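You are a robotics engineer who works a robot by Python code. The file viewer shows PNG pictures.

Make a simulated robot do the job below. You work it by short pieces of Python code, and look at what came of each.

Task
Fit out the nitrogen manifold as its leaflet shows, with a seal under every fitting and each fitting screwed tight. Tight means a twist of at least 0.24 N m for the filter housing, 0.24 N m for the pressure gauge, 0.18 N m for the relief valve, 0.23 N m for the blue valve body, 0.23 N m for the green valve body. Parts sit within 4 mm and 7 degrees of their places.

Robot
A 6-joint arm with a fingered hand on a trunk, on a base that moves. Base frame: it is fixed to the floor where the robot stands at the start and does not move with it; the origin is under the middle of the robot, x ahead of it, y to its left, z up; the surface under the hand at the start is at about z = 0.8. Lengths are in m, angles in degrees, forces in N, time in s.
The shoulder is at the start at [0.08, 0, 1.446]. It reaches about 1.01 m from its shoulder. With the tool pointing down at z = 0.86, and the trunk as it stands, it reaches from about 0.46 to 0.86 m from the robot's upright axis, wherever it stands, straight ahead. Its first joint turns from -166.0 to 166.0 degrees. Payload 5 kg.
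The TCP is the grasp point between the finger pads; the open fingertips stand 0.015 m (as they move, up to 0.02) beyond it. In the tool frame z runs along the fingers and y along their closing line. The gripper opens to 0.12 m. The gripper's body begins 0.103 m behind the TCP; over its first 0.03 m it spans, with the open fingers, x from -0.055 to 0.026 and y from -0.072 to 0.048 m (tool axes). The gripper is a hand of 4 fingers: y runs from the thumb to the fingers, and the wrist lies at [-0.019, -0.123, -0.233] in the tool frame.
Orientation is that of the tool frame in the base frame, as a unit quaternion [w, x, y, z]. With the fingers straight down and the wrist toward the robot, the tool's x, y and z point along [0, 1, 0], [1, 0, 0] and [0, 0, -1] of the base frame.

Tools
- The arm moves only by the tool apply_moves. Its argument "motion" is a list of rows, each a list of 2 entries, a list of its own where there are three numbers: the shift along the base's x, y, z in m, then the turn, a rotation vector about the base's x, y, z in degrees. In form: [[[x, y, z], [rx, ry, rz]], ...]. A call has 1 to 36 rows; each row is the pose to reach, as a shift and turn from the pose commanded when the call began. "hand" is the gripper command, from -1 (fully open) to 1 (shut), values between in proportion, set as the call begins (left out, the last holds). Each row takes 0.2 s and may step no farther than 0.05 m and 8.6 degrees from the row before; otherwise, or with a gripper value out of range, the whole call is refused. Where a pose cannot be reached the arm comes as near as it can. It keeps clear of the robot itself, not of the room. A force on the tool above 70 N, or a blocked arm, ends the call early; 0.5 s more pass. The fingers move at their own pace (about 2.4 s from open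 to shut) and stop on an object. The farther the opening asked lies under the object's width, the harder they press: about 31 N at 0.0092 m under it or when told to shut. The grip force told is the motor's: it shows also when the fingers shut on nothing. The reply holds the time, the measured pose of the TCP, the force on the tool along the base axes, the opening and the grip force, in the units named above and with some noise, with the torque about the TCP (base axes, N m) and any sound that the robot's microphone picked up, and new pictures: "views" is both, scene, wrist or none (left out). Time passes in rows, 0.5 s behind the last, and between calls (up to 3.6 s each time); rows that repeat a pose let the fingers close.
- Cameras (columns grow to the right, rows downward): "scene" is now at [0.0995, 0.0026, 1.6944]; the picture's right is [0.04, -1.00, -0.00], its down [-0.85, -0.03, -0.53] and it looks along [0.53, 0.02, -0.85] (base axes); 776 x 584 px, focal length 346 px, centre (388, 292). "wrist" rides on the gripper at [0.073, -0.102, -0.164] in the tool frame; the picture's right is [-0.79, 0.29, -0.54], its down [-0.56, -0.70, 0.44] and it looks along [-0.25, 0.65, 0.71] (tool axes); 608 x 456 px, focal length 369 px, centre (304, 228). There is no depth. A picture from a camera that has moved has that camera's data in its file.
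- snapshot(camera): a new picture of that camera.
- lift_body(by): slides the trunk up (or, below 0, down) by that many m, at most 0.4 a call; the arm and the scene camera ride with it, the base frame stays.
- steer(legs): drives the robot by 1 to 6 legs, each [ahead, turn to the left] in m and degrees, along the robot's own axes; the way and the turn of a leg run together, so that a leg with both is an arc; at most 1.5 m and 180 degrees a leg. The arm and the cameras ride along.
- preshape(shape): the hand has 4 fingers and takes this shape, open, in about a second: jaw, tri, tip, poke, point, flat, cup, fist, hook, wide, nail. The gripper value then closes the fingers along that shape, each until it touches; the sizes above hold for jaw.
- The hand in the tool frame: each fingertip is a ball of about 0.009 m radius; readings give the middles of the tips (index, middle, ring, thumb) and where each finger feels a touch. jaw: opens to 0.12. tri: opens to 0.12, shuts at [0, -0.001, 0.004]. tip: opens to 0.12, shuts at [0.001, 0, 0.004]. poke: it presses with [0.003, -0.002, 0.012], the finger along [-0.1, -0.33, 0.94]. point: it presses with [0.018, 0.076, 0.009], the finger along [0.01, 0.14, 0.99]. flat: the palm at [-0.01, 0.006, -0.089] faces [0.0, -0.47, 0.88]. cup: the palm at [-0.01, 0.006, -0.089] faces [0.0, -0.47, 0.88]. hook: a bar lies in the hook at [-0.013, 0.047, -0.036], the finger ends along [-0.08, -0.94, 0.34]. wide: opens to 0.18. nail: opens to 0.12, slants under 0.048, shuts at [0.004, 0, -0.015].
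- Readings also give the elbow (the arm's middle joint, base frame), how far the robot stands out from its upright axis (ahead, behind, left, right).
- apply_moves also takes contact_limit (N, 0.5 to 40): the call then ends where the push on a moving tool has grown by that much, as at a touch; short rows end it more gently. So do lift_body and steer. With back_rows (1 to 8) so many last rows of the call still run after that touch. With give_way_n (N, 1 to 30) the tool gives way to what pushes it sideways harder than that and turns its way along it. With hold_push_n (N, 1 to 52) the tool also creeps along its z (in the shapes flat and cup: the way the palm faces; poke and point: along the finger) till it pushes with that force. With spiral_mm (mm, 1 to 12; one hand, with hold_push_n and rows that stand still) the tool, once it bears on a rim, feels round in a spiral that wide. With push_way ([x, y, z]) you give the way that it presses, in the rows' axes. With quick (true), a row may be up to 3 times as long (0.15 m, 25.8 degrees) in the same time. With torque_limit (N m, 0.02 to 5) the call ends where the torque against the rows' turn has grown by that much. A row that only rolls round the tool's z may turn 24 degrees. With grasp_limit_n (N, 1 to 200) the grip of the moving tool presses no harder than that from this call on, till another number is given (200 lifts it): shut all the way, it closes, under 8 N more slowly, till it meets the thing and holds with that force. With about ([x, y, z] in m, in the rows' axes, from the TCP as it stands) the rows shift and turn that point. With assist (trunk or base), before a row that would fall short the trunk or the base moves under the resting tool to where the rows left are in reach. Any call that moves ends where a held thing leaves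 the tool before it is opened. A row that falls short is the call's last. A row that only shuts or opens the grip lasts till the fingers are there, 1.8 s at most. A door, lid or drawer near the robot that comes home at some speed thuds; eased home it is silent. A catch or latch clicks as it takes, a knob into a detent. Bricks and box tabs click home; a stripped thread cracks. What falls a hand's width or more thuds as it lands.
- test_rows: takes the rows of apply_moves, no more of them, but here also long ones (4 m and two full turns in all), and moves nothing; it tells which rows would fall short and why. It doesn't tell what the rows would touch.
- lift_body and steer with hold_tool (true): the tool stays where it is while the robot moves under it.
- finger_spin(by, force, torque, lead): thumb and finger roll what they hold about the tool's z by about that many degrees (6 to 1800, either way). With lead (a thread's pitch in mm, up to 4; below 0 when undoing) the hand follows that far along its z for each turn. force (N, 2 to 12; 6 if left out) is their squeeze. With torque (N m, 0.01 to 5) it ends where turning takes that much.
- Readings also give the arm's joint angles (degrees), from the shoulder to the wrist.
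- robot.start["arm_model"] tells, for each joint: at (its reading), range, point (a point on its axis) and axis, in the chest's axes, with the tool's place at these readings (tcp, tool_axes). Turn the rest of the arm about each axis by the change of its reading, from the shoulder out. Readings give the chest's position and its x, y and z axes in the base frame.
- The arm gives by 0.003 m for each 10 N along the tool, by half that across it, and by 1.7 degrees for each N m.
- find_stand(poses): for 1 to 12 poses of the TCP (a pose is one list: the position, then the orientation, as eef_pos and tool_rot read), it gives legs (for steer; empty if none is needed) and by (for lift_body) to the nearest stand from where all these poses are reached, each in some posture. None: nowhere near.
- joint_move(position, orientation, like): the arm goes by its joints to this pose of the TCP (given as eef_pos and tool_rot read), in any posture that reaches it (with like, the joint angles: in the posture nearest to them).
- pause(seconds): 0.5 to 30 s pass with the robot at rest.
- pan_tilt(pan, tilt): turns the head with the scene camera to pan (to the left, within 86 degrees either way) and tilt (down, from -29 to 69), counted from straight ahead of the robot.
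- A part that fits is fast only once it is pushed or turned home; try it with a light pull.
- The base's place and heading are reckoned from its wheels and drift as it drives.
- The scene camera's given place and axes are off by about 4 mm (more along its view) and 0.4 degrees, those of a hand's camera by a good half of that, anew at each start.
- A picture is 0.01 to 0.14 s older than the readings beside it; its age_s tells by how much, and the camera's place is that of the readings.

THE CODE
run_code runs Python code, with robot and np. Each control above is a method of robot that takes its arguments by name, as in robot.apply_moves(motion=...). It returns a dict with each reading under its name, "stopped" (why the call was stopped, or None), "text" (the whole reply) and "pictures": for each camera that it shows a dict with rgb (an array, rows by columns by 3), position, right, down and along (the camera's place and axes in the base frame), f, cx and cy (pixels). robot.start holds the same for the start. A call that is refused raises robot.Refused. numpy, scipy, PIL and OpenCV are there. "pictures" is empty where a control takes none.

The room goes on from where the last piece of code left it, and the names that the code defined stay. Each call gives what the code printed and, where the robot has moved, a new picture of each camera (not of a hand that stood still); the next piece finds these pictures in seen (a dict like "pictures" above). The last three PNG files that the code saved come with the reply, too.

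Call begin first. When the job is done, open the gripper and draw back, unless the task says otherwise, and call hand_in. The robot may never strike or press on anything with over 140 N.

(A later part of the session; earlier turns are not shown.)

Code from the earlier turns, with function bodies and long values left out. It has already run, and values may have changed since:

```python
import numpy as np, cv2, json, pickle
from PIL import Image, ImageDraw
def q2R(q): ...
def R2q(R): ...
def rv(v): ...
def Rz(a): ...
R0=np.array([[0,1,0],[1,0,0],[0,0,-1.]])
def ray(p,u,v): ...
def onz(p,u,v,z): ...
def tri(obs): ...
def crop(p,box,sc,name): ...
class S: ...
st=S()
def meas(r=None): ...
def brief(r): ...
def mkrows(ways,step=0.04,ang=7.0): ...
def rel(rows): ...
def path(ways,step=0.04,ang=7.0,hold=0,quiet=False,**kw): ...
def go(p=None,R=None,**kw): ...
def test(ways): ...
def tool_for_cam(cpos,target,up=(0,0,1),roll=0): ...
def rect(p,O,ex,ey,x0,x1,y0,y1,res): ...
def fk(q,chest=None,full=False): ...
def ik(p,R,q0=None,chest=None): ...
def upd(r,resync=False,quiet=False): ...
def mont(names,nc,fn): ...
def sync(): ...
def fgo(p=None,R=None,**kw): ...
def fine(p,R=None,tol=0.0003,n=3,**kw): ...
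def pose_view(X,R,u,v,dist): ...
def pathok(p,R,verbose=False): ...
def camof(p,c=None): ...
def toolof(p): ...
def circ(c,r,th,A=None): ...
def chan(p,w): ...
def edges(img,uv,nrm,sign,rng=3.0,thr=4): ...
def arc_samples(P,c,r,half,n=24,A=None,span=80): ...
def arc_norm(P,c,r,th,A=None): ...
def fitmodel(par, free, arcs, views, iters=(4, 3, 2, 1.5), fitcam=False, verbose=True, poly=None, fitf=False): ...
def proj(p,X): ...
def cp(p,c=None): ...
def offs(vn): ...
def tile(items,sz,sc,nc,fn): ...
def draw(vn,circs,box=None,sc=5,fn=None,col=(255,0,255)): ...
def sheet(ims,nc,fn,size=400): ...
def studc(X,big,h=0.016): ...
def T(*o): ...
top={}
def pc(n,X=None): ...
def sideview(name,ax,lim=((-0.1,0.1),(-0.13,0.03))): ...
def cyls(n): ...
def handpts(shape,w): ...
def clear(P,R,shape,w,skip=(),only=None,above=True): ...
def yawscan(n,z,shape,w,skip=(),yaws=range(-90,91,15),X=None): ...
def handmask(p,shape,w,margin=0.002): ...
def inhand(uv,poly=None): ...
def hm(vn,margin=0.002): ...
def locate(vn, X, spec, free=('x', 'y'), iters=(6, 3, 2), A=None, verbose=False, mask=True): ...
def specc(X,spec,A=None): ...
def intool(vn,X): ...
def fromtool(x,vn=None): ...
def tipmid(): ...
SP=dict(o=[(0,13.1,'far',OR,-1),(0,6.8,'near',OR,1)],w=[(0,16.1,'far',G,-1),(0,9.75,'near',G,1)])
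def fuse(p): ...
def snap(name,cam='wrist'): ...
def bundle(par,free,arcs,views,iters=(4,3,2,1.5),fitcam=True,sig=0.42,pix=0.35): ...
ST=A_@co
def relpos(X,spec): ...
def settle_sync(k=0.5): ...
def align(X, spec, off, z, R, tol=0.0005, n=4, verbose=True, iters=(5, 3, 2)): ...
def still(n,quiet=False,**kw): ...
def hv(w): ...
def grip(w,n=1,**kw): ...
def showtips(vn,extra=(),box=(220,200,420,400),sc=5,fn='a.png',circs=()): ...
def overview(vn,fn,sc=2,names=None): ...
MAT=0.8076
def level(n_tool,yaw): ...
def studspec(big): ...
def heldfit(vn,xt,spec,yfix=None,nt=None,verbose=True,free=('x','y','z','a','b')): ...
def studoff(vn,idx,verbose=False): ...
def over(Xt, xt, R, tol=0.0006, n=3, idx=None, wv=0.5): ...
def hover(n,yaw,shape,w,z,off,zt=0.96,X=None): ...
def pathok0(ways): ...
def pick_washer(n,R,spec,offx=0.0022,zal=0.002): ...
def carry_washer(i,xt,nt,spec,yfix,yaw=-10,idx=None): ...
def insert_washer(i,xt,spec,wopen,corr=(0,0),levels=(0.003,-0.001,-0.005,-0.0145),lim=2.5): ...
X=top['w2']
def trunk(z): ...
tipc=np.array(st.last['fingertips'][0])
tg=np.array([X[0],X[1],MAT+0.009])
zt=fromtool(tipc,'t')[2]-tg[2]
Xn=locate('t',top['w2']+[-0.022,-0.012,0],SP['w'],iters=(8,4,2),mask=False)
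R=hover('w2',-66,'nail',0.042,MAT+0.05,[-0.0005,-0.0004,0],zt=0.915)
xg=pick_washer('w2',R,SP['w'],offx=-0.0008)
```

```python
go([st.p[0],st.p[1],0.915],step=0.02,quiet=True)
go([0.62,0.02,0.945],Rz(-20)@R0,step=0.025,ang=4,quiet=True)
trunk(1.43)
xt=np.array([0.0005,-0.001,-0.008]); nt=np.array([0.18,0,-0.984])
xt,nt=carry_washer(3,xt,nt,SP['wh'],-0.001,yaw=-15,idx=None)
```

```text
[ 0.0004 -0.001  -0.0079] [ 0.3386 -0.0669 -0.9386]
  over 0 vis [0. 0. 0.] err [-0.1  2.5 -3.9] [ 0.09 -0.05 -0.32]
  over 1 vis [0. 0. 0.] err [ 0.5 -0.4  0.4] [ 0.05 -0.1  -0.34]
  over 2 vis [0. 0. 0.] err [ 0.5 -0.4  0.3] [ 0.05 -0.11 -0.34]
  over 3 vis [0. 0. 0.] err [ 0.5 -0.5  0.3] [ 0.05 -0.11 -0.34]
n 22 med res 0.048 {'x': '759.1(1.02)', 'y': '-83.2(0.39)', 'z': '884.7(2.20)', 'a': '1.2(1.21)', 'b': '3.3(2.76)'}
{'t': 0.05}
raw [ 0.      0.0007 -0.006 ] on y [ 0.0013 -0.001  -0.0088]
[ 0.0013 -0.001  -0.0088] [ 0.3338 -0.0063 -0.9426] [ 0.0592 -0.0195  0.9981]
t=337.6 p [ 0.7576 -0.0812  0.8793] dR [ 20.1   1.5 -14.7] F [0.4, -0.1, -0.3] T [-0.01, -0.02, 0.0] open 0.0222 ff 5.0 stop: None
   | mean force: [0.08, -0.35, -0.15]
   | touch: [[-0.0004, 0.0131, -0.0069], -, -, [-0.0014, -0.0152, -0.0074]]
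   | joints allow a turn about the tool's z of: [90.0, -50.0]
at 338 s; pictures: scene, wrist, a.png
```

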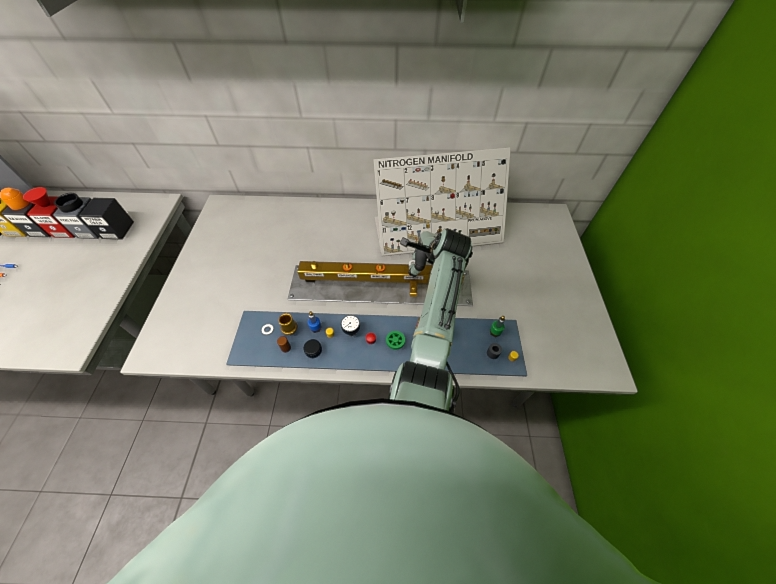

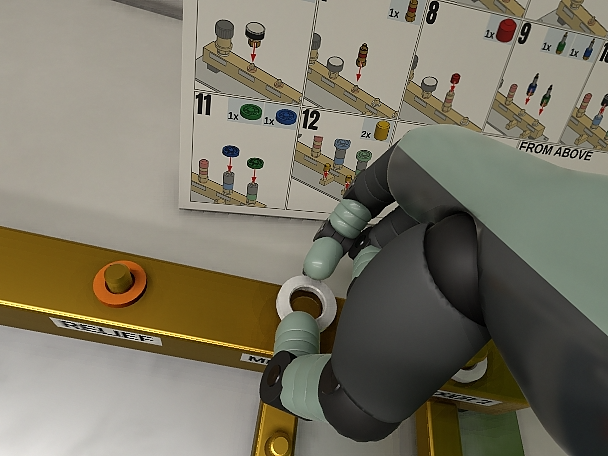

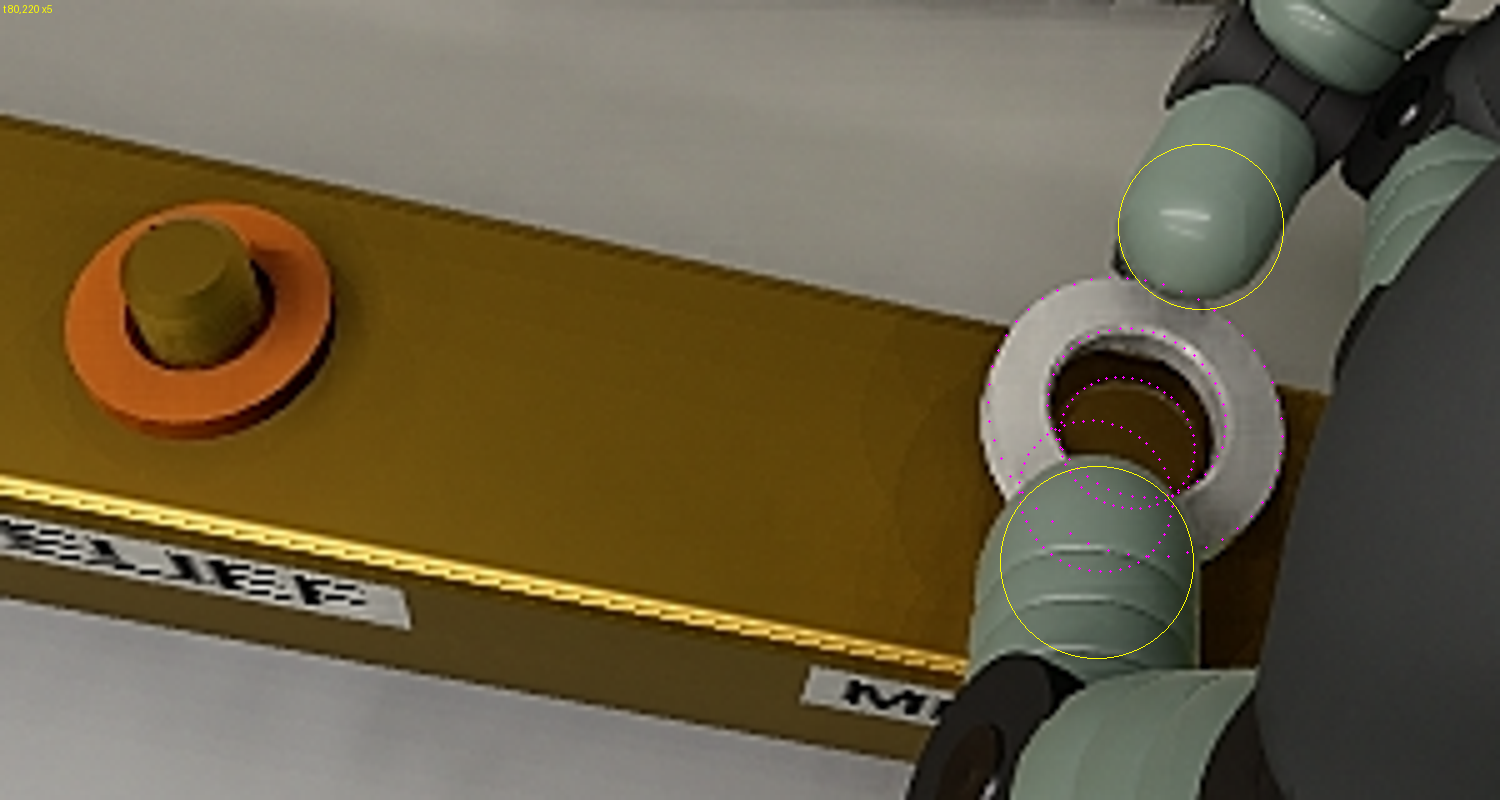

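```python
ok=insert_washer(3,xt,SP['wh'],0.042,corr=(-0.0004,-0.0008),lim=3); print(ok)
if ok: top['w2']=ST[3]-[0,0,0.013]
```

```text
[0.4332 0.2434 4.2015] [0.2, 0.9, 1.0]
[0.5113 0.2738 1.0024] [-0.1, 0.5, -0.8]
[ 1.5013  0.2379 -3.7085] [-0.1, 0.4, -0.5]
[  0.3561   1.1799 -12.5527] [-0.7, 0.5, 2.1]
True
at 348 s; pictures: scene, wrist, a.png
```

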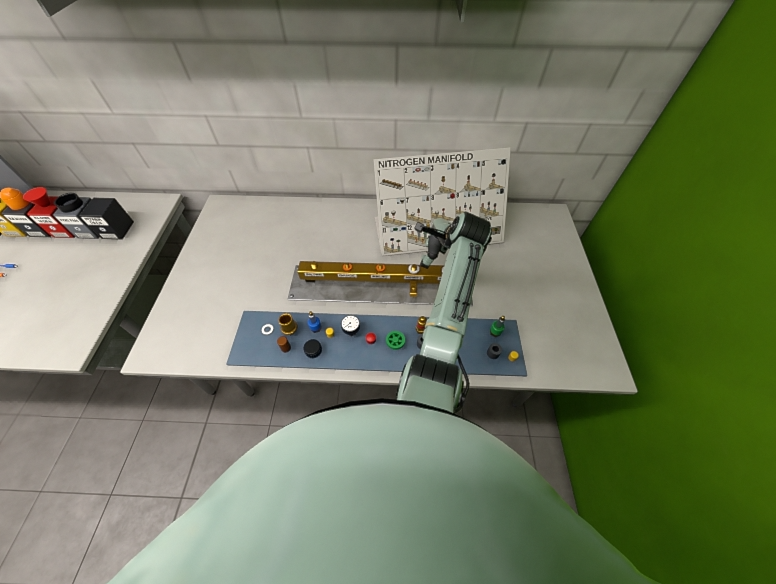

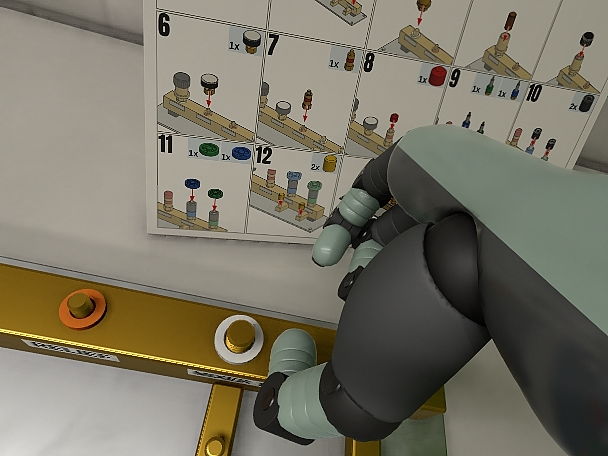

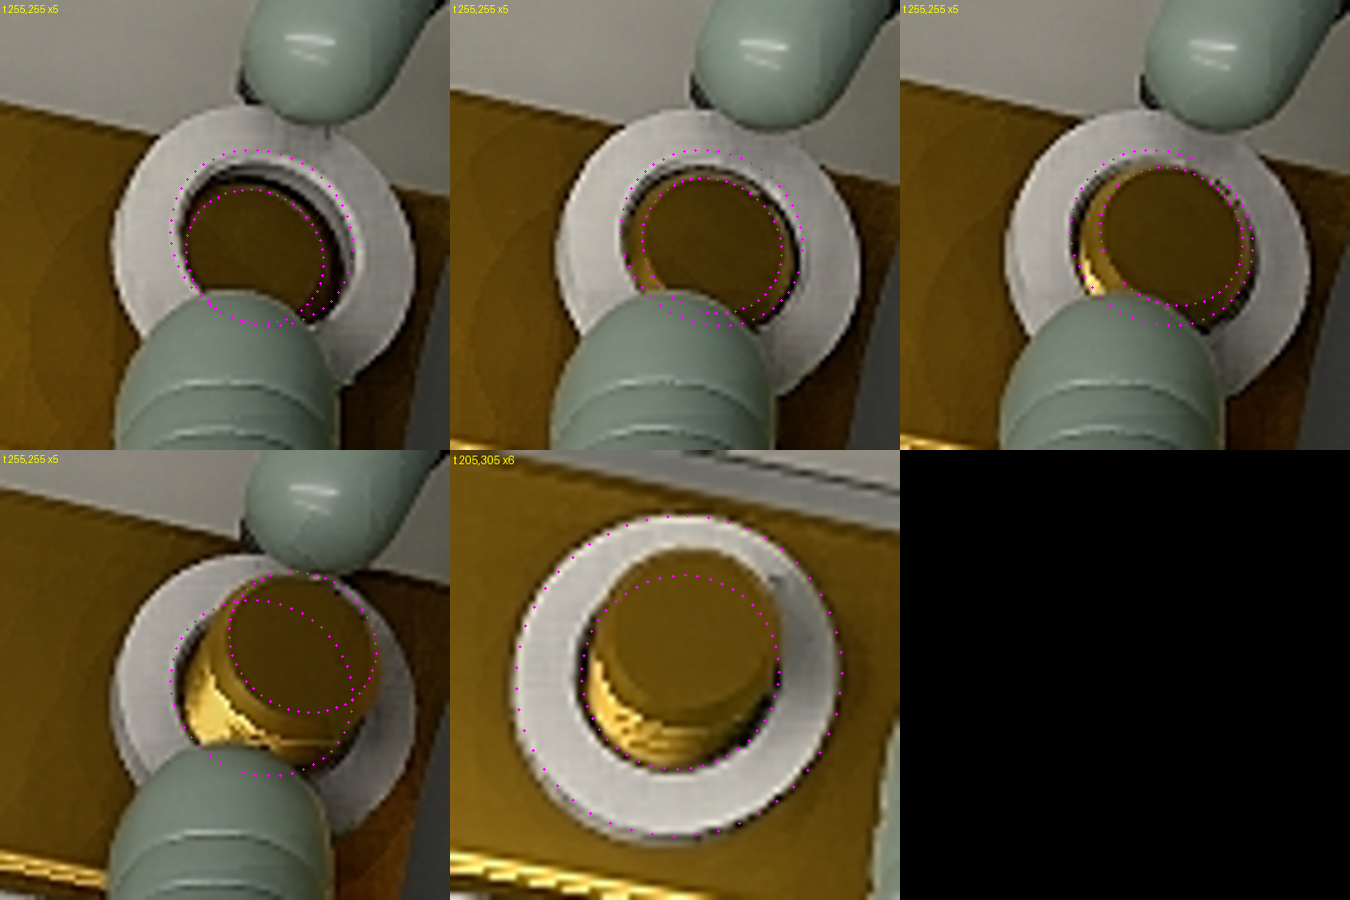

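```python
R=hover('w1',33,'nail',0.041,MAT+0.06,[-0.0005,-0.0004,0],zt=0.95)
```

```text
t=354.4 p [0.5844 0.3367 0.867 ] dR [ 0.   0.2 32.9] F [0.3, 1.4, 0.4] T [-0.02, 0.02, 0.02] open 0.041 ff 0.1 stop: None
   | mean force: [0.19, 0.42, -0.67]
   | joints allow a turn about the tool's z of: [120.0, -110.0]
at 354 s; pictures: scene, wrist, a.png
```

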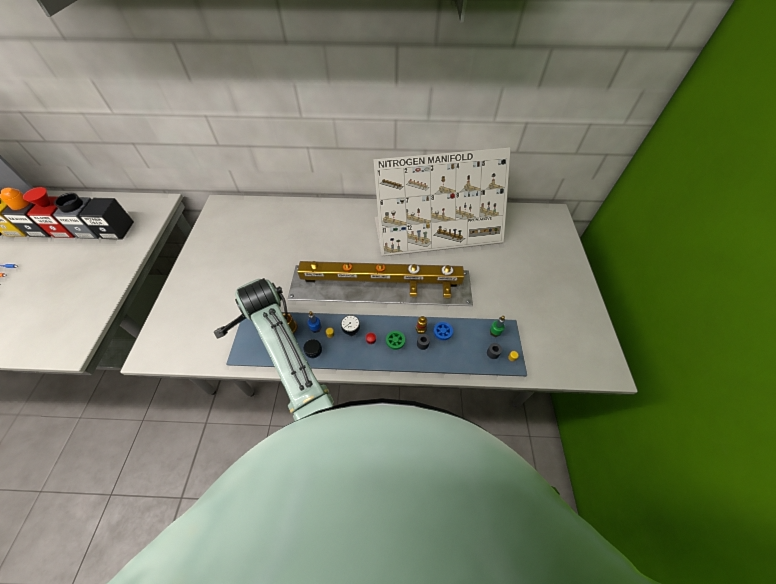

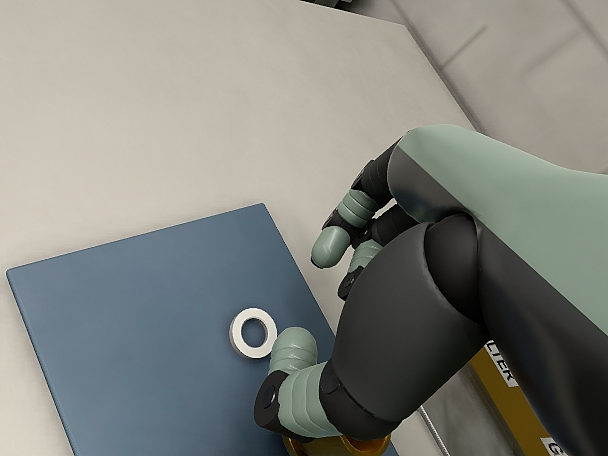

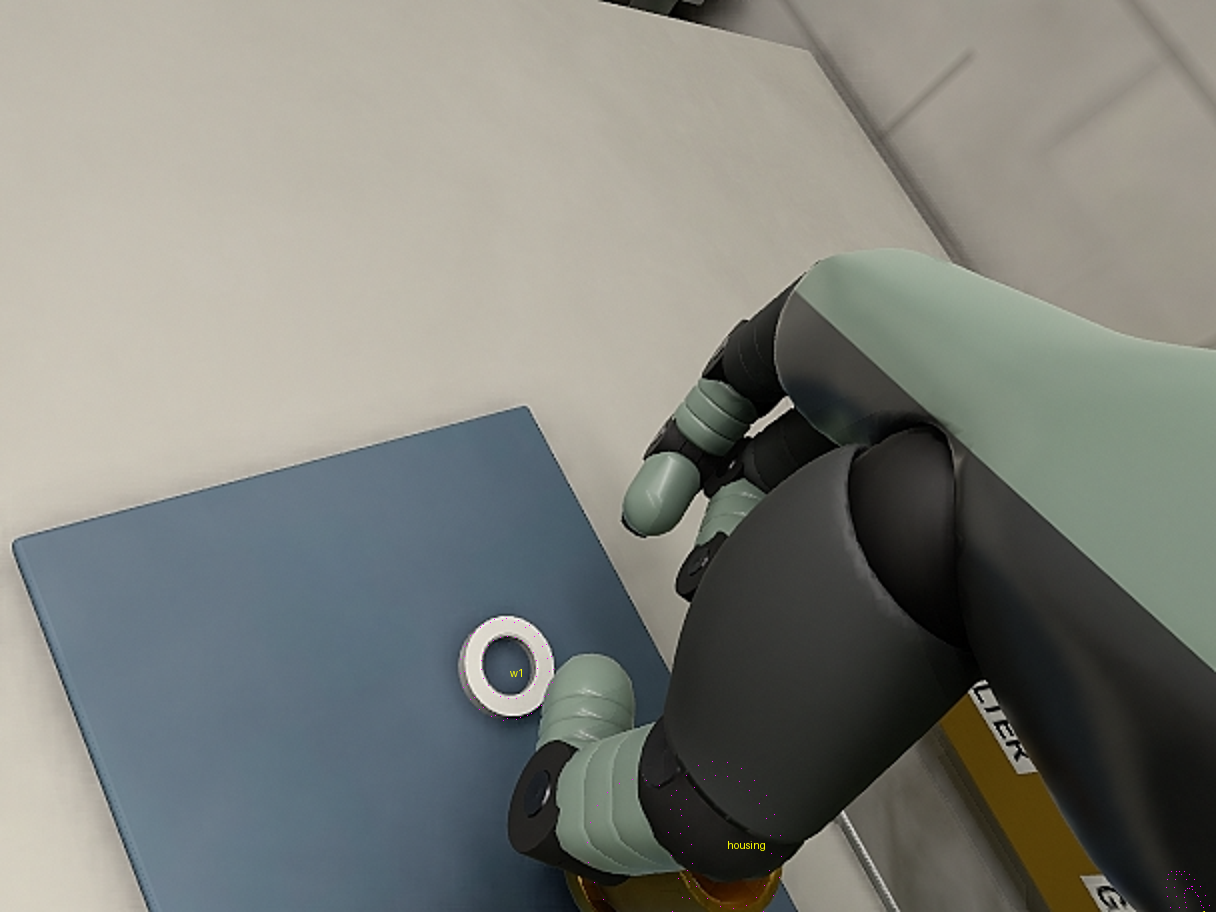

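```python
align(top['w1'],SP['w'],[-0.0005,-0.0004,0],MAT+0.06,R,tol=0.001,n=2)
xg=pick_washer('w1',R,SP['w'],offx=-0.0002)
if xg is not None:
    xt,nt,Xh,A=heldfit('t',xg+[0,0,0.001],SP['wh'],yfix=xg[1]); print(xt,nt)
    showtips('t',circs=specc(Xh,SP['w'],A),fn='b.png')
```

```text
align 0 seen-model [0.4 0.6 0. ] err [-0.7  0.3  0.3] [-0.16 -0.15  0.04]
  align 0 seen-model [-1.   0.7  0. ] err [-0.1  0.3 -1.6] [-0.02 -0.24  0.18]
  align 1 seen-model [-1.   0.4  0. ] err [-0.1 -0.  -0.5] [-0.06 -0.13  0.14]
t=359.9 p [0.5825 0.3374 0.8022] dR [ 0.4 -0.1 32.9] F [0.0, 0.7, 3.2] T [0.09, -0.06, 0.0] open 0.0417 ff 0.1 stop: None
   | mean force: [0.38, -0.01, 0.39]
   | touch: [[0.0066, 0.0252, -0.0056], -, -, -]
   | joints allow a turn about the tool's z of: [100.0, -90.0]
t=362.8 p [0.5824 0.3368 0.8016] dR [ 0.2  0.2 32.9] F [-0.1, 0.1, 2.0] T [0.03, -0.03, -0.03] open 0.0247 ff 5.0 stop: None
   | mean force: [-0.57, -0.14, 3.14]
   | touch: [[0.0027, 0.0147, -0.0096], -, -, [-0.001, -0.015, -0.0076]]
   | joints allow a turn about the tool's z of: [100.0, -90.0]
in hand on mat [-0.0005  0.0001 -0.0095]
t=364.1 p [0.5823 0.3376 0.8316] dR [ 0.   0.2 32.9] F [0.1, -0.9, 0.3] T [0.0, 0.03, 0.0] open 0.0245 ff 4.6 stop: None
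   | mean force: [0.26, 0.06, -0.2]
   | touch: [[-0.0008, 0.014, -0.0069], -, -, [-0.0021, -0.0151, -0.0071]]
   | joints allow a turn about the tool's z of: [110.0, -100.0]
[[0.0044, 0.0208, -0.015], [-0.0112, -0.0031, -0.0671], [-0.0334, -0.0064, -0.0765], [0.0032, -0.0227, -0.0165]]
n 23 med res 0.075 {'x': '583.9(1.42)', 'y': '337.6(0.12)', 'z': '838.5(1.88)', 'a': '-9.7(2.21)', 'b': '-8.5(1.65)'}
{'t': 0.08}
raw [-0.001   0.0017 -0.0063] on y [ 0.0001  0.0001 -0.0087]
[ 0.0001  0.0001 -0.0087] [ 0.2209 -0.0314 -0.9748]
at 364 s; pictures: scene, wrist, b.png
```

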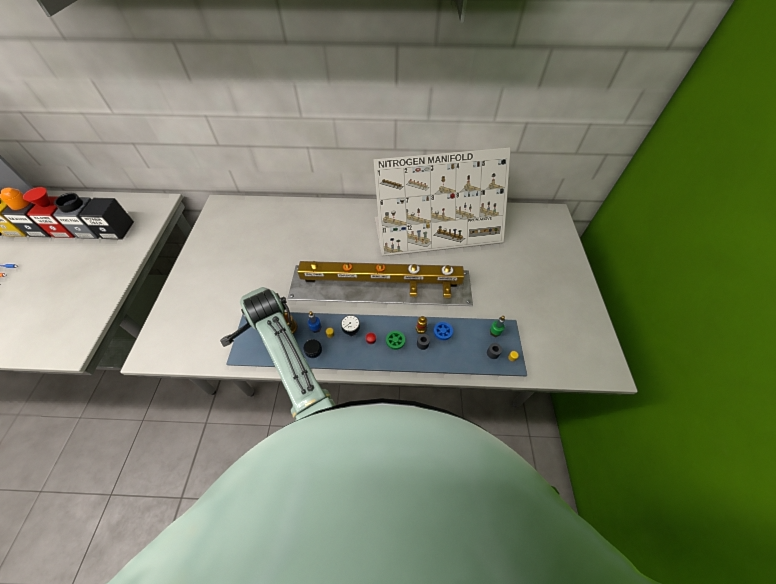

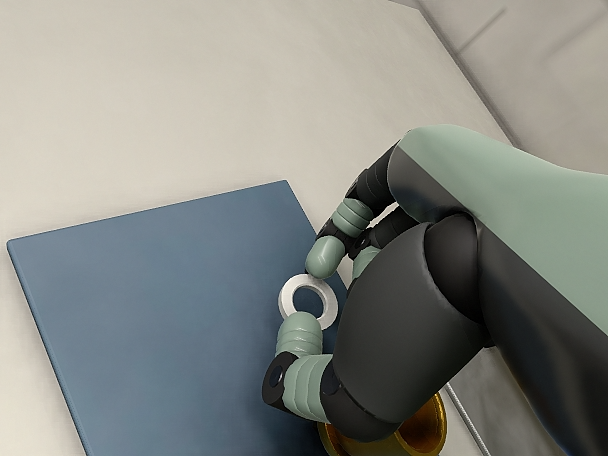

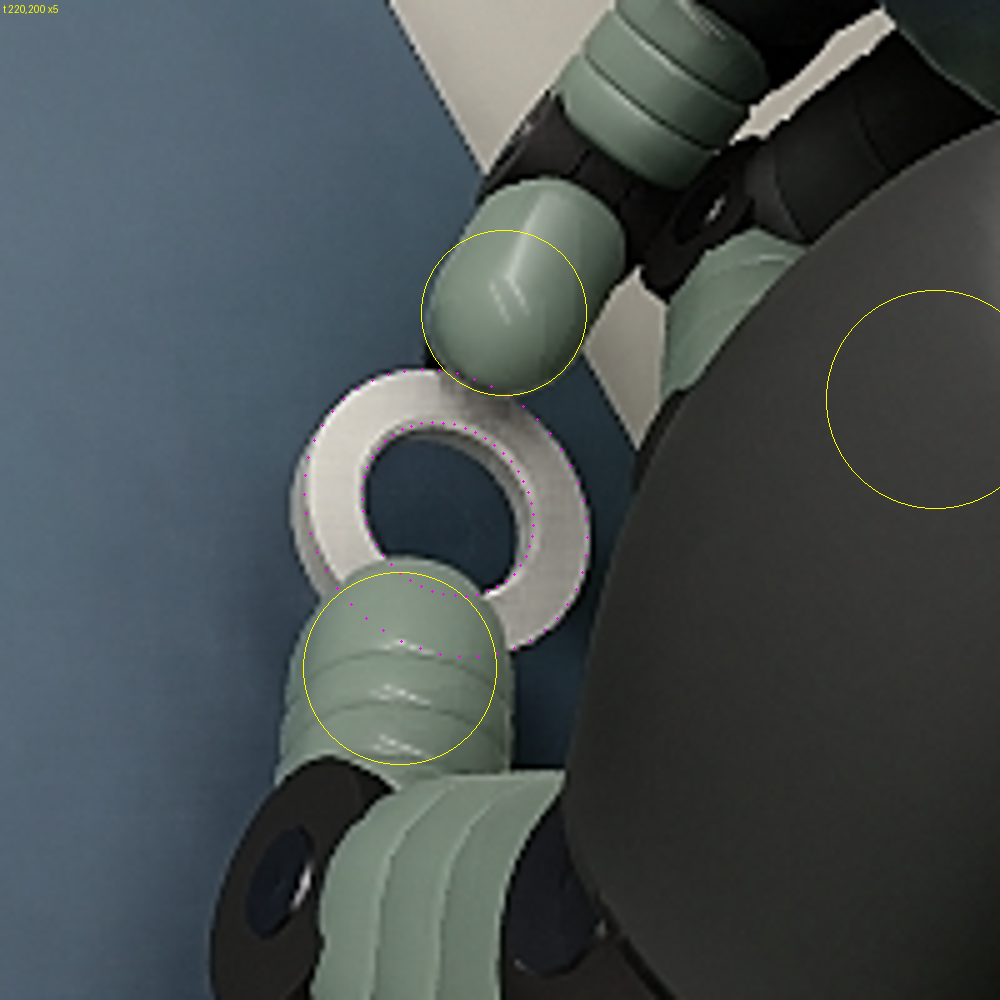

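```python
xt,nt=carry_washer(0,xt,nt,SP['wh'],0.0003,yaw=5,idx=None)
```

```text
[-0.0001  0.0003 -0.0071] [ 0.2966  0.0155 -0.9549]
  over 0 vis [0. 0. 0.] err [-2.2 -1.5 -3.4] [ 0.14 -0.03 -0.18]
  over 1 vis [0. 0. 0.] err [ 1.6  1.2 -1. ] [ 0.16 -0.06 -0.2 ]
  over 2 vis [0. 0. 0.] err [-1.4 -1.  -0.5] [ 0.15 -0.09 -0.14]
  over 3 vis [0. 0. 0.] err [-0.6  0.5  0.5] [ 0.16 -0.06 -0.11]
n 21 med res 0.07 {'x': '772.5(1.34)', 'y': '215.6(0.16)', 'z': '884.6(2.19)', 'a': '1.4(1.74)', 'b': '-1.8(2.72)'}
{'t': 0.07}
raw [-0.0009  0.0013 -0.0055] on y [-0.0002  0.0003 -0.0071]
[-0.0002  0.0003 -0.0071] [ 0.2762 -0.0184 -0.9609] [-0.0308 -0.0214  0.9993]
t=373.0 p [0.7714 0.2184 0.8804] dR [17.1  0.   5.1] F [0.3, 0.5, -0.5] T [0.0, 0.02, -0.06] open 0.0231 ff 4.8 stop: None
   | mean force: [-0.25, -0.12, 0.02]
   | touch: [[-0.0003, 0.0143, -0.0073], -, -, [-0.0014, -0.0161, -0.0075]]
   | joints allow a turn about the tool's z of: [70.0, -50.0]
at 373 s; pictures: scene, wrist, a.png
```

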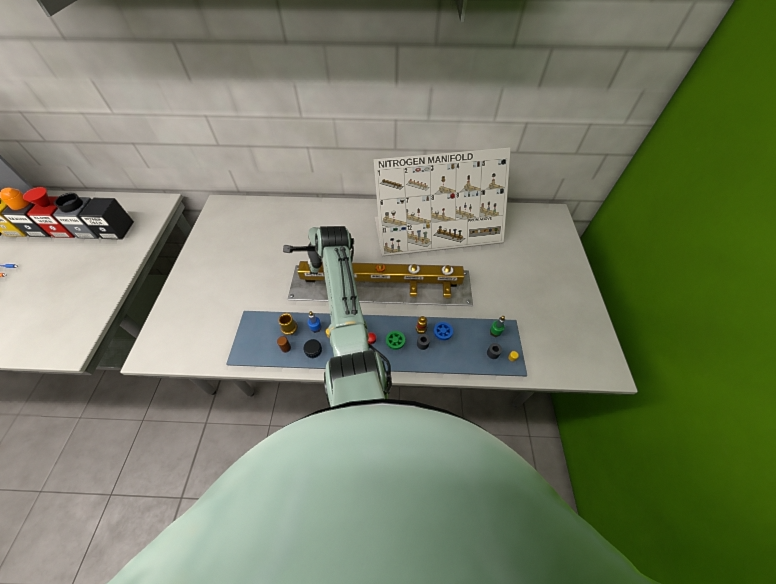

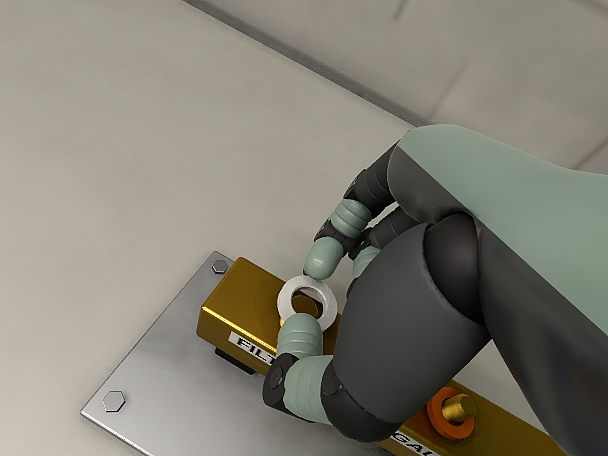

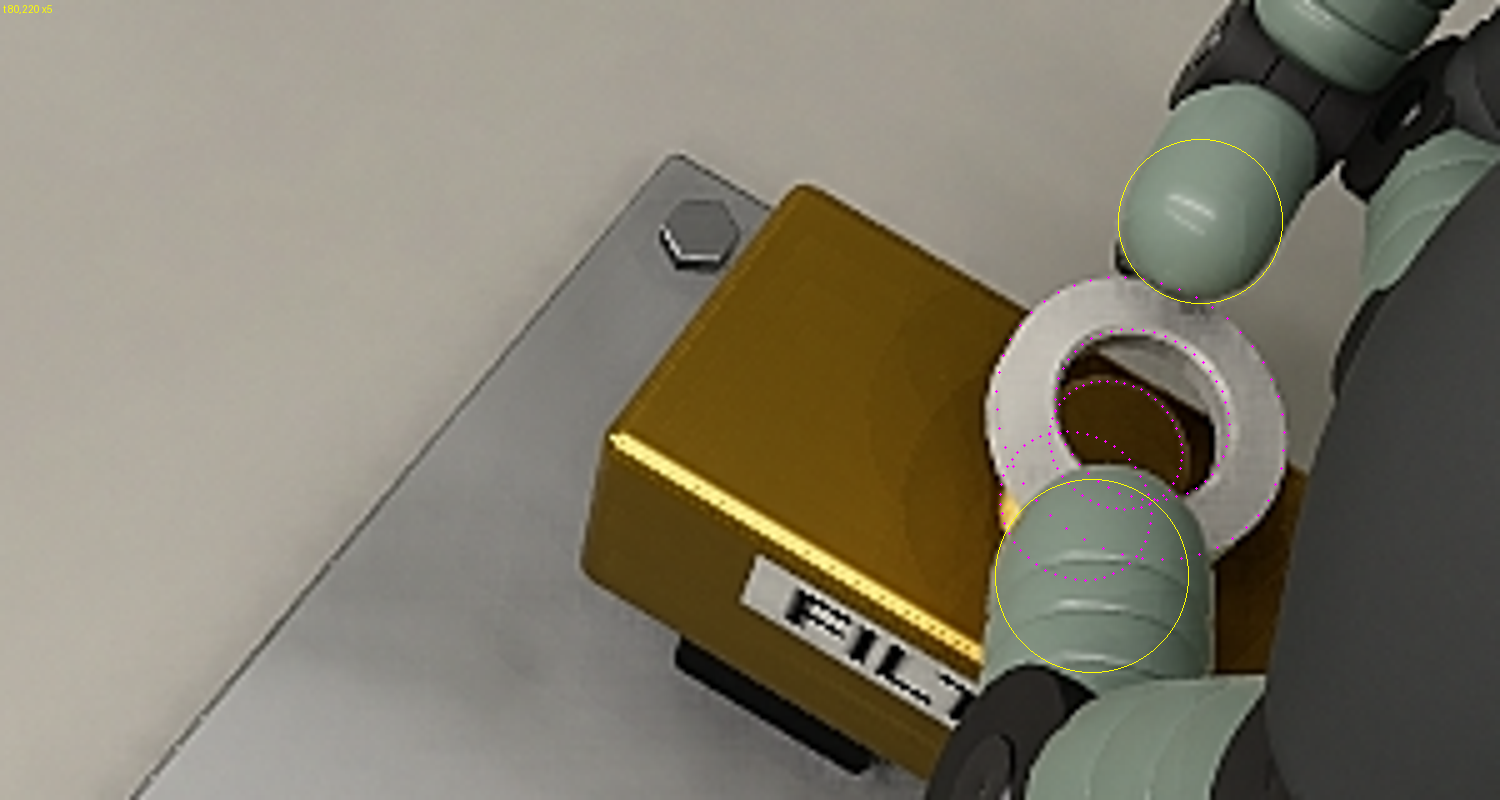

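```python
ok=insert_washer(0,xt,SP['wh'],0.042,corr=(-0.0003,0.0003),lim=3); print(ok)
if ok: top['w1']=ST[0]-[0,0,0.013]
yawscan('housing',0.869-0.012,'tri',0.055,yaws=range(-60,91,15))
```

```text
[-0.708  -0.3784  3.3996] [-0.3, 0.6, 0.2]
t=376.6 p [0.7708 0.218  0.8732] dR [17.1  0.   5.1] F [1.8, -0.1, -0.1] T [0.04, -0.02, 0.01] open 0.0234 ff 5.4 stop: stopped in row 4: the force on the tool changed by as much as was asked; the commanded pose now lies on the row's line, as far along as the tool got
   | touch: [[-0.001, 0.0143, -0.0072], -, -, [-0.0009, -0.0154, -0.0074]]
   | joints allow a turn about the tool's z of: [70.0, -50.0]
   | stopped in row 4: the force on the tool changed by as much as was asked; the commanded pose now lies on the row's line, as far along as the tool got
[ 0.0798 -0.6725  1.1184] [1.8, -0.1, -0.1]
False
housing -60:3(blue) x  -45:13(blue)  -30:6(elem)  -15:-2(elem)  0:-5(elem)  15:0(elem)  30:9(elem)  45:19(elem)  60:22(blue)  75:14(blue)  90:7(blue)
at 377 s; pictures: scene, wrist, a.png
```

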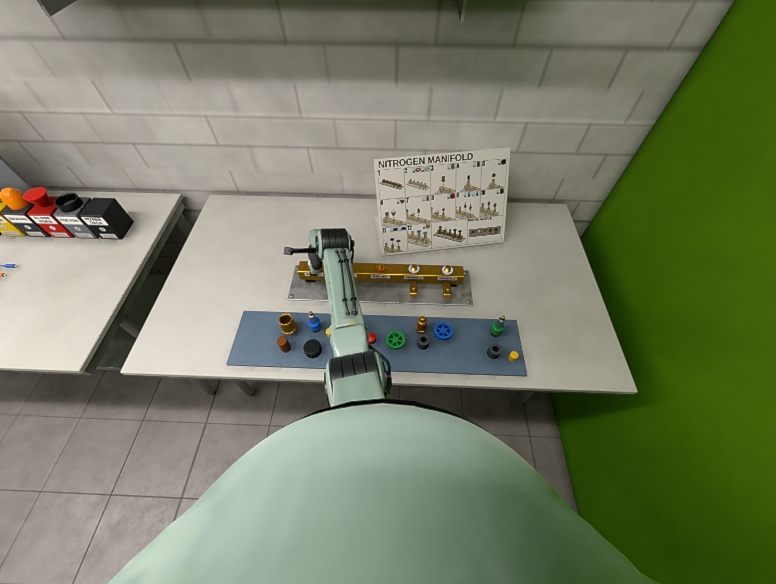

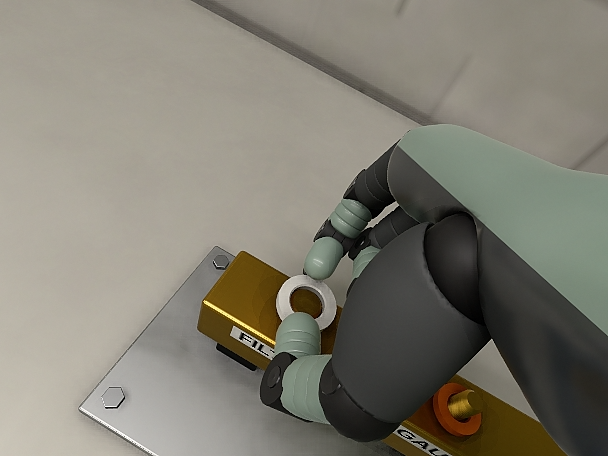

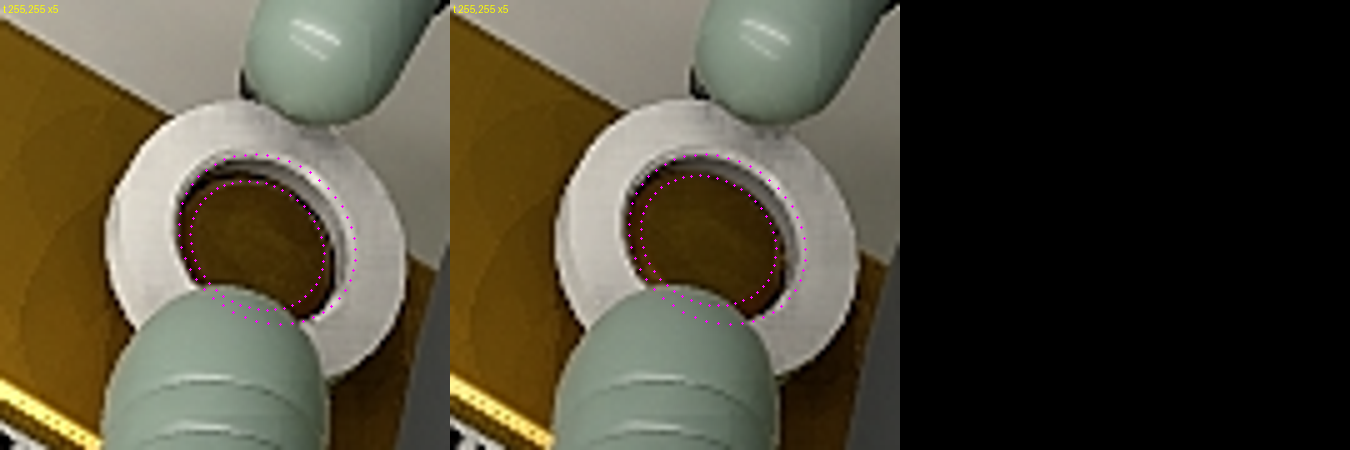

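```python
ok=insert_washer(0,xt,SP['wh'],0.042,corr=(0.0004,0.0),lim=3.2,levels=(-0.004,-0.014)); print(ok)
if ok: top['w1']=ST[0]-[0,0,0.013]
```

```text
t=378.7 p [0.771  0.2194 0.8713] dR [17.  -0.1  5.3] F [0.8, 0.7, 0.6] T [0.02, -0.01, -0.02] open 0.0243 ff 5.0 stop: stopped in row 5: the force on the tool changed by as much as was asked; the commanded pose now lies on the row's line, as far along as the tool got
   | touch: [[0.0003, 0.0133, -0.0071], -, -, [-0.0028, -0.0157, -0.0066]]
   | joints allow a turn about the tool's z of: [70.0, -50.0]
   | stopped in row 5: the force on the tool changed by as much as was asked; the commanded pose now lies on the row's line, as far along as the tool got
[ 0.0674 -0.1783 -0.7891] [0.8, 0.7, 0.6]
False
at 379 s; pictures: scene, wrist, a.png
```

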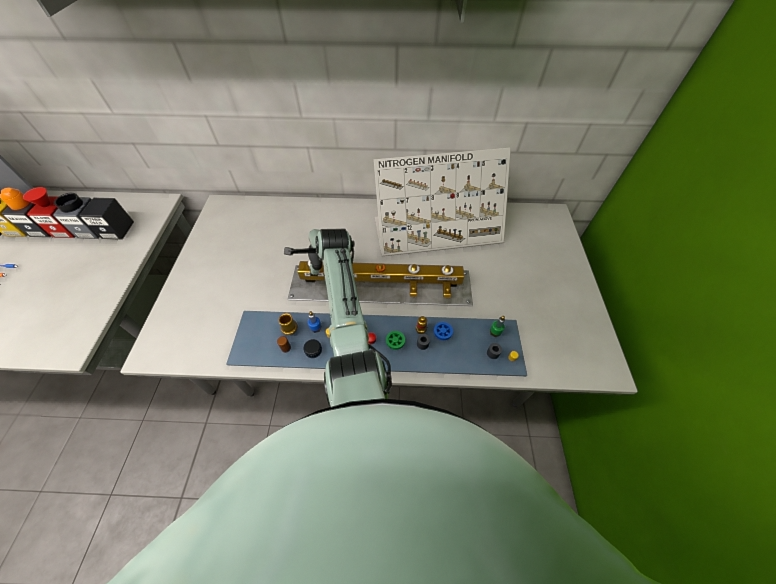

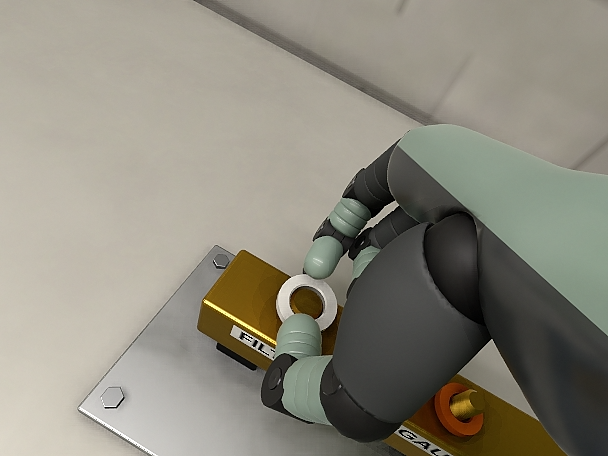

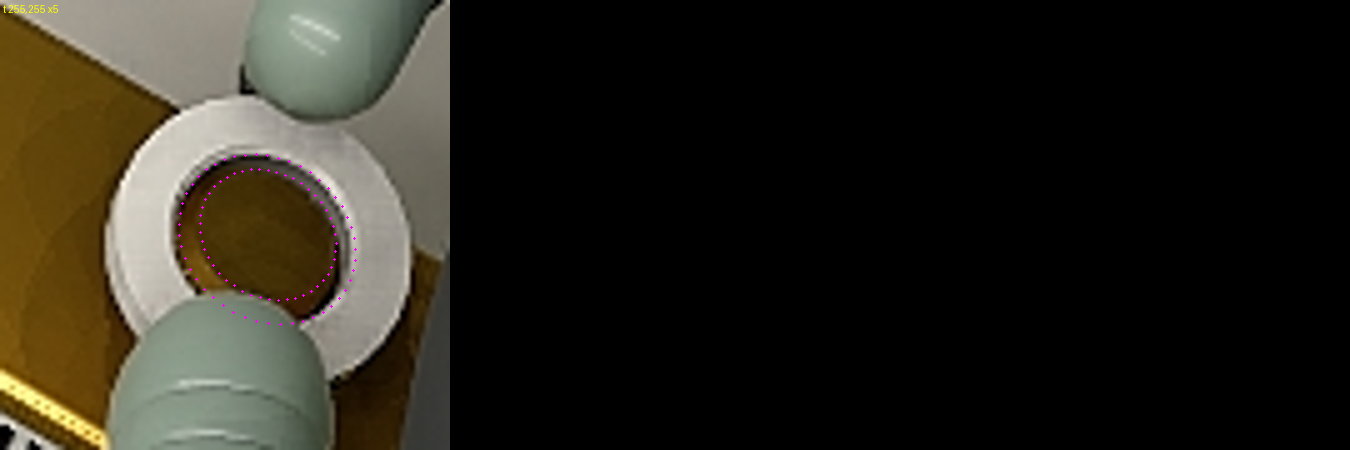

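```python
r=upd(robot.pause(seconds=3))
snap('t'); xt2,nt2,Xh,A=heldfit('t',xt,SP['wh'],yfix=0.0003,nt=nt); print(xt2,nt2,A[:,2])
print(studoff('t',[0,1],True))
im=draw('t',[],box=(270,265,345,340),sc=12); a=np.array(im).astype(float); Image.fromarray((255*(a/255)**0.6).astype(np.uint8)).save('a.png')
```

```text
t=381.7 p [0.7706 0.2194 0.8716] dR [17.  -0.1  5.3] F [1.7, -0.2, 1.9] T [-0.02, 0.01, -0.03] open 0.0243 ff 5.2 stop: None
   | mean force: [2.21, 0.33, 1.29]
   | touch: [[0.0002, 0.0128, -0.0079], -, -, [-0.0019, -0.0153, -0.008]]
n 24 med res 0.08 {'x': '769.9(1.07)', 'y': '216.8(0.17)', 'z': '879.3(1.85)', 'a': '-3.4(1.59)', 'b': '-5.0(2.84)'}
{'t': 0.08}
raw [ 0.0007 -0.0002 -0.0076] on y [ 0.0003  0.0003 -0.0067]
[ 0.0003  0.0003 -0.0067] [ 0.3378 -0.1003 -0.9359] [-0.1179  0.0383  0.9923]
n 22 med res 0.232 {'x': '772.7(0.13)', 'y': '216.5(0.16)'}
{'t': 0.23}
[[0.0018 0.0001 0.    ]]
at 382 s; pictures: scene, wrist, a.png
```

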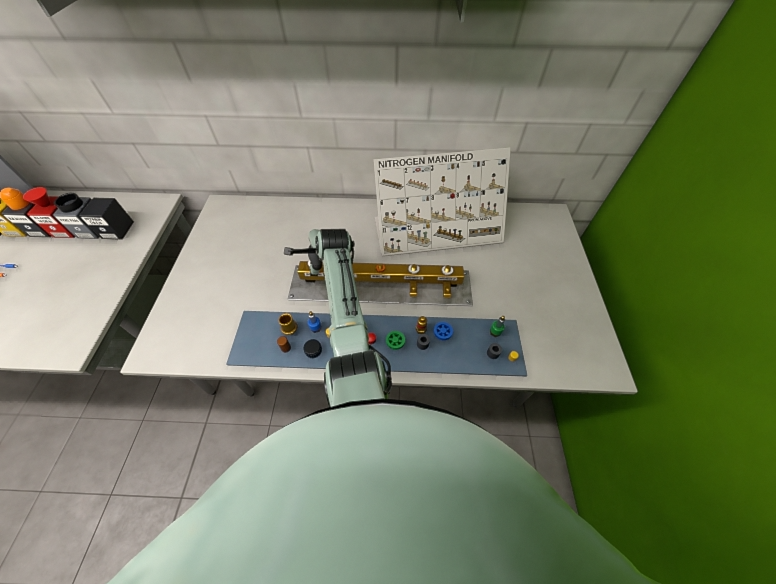

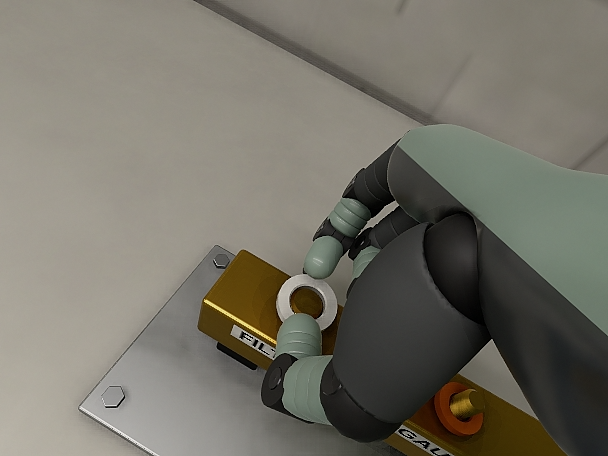

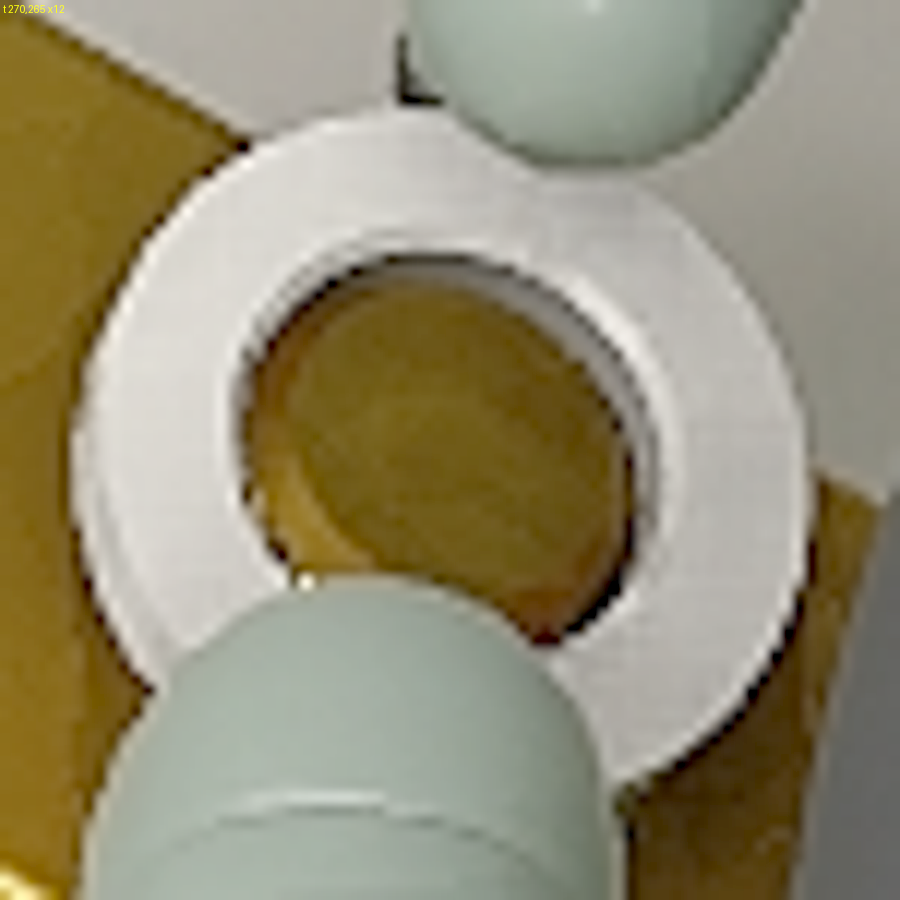

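```python
go(st.p+[0.0013,0,0.0005],quiet=True); r=upd(robot.pause(seconds=1.5))
ok=insert_washer(0,xt,SP['wh'],0.042,lim=3.2,levels=(-0.004,-0.014)); print(ok)
if ok: top['w1']=ST[0]-[0,0,0.013]
```

```text
t=383.6 p [0.7711 0.2186 0.8722] dR [17.1  0.   5.3] F [-0.5, 0.4, -0.8] T [0.02, 0.03, 0.0] open 0.0231 ff 5.0 stop: None
   | mean force: [-0.18, -0.17, 0.03]
   | touch: [[0.0001, 0.0132, -0.0075], -, -, [-0.0007, -0.016, -0.0058]]
[ 0.7249 -0.9173 -3.7332] [-0.8, 0.0, 0.8]
[ -0.0601  -0.5082 -13.9644] [0.0, 0.0, 0.3]
True
at 391 s; pictures: scene, wrist, a.png
```

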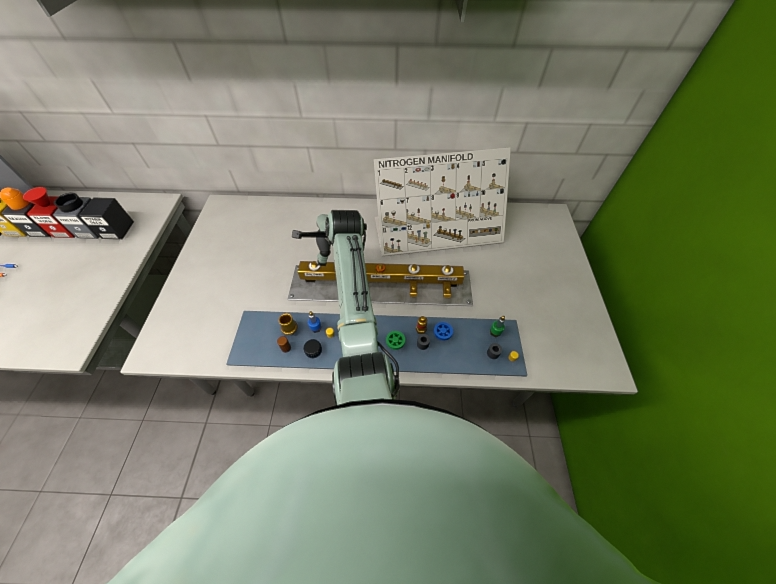

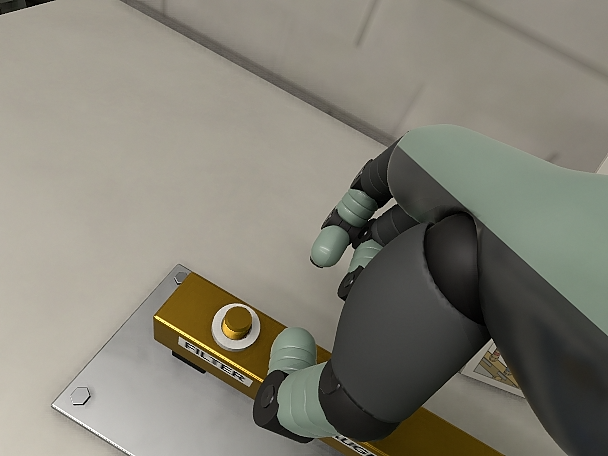

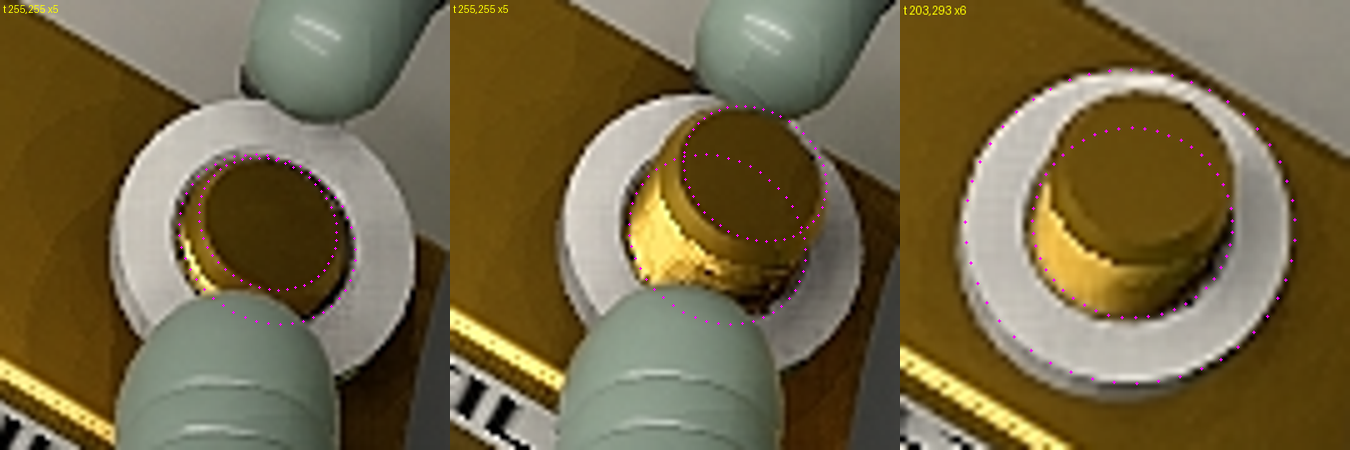

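```python
go([0.70,0.15,0.97],R0,quiet=True)
upd(robot.preshape(shape='tri'),quiet=True); grip(0.055,grasp_limit_n=20)
names=[]
for k,(Xt,yaw,tl,d) in enumerate(((ST[0]*.5+ST[1]*.5,-30,-28,0.30),(ST[2],-30,-28,0.30),(ST[3]*.5+ST[4]*.5,-30,-28,0.30),(ST[3]*.5+ST[4]*.5-[0.04,0,0.03],-5,0,0.30),(ST[3]*.5+ST[4]*.5-[0.04,0,0.03],-55,0,0.30),(ST[3]*.5+ST[4]*.5-[0.04,0,0.03],40,0,0.30))):
    R=rv([0,tl,0])@Rz(yaw)@R0; P=pose_view(Xt,R,165,215,d); print(P)
    if P[2]>0.92 and pathok0([(P,R)]):
        go(P,R,hold=2,quiet=True); snap('v%d'%k); names.append('v%d'%k)
mont(names,3,'a.png')
```

```text
[0.6416 0.1164 0.9133]
[ 0.6351 -0.0335  0.9133]
[ 0.6287 -0.1834  0.9133]
[ 0.6498 -0.2194  0.939 ]
[ 0.6076 -0.1381  0.939 ]
[ 0.7299 -0.2409  0.939 ]
at 405 s; pictures: scene, wrist, a.png
```

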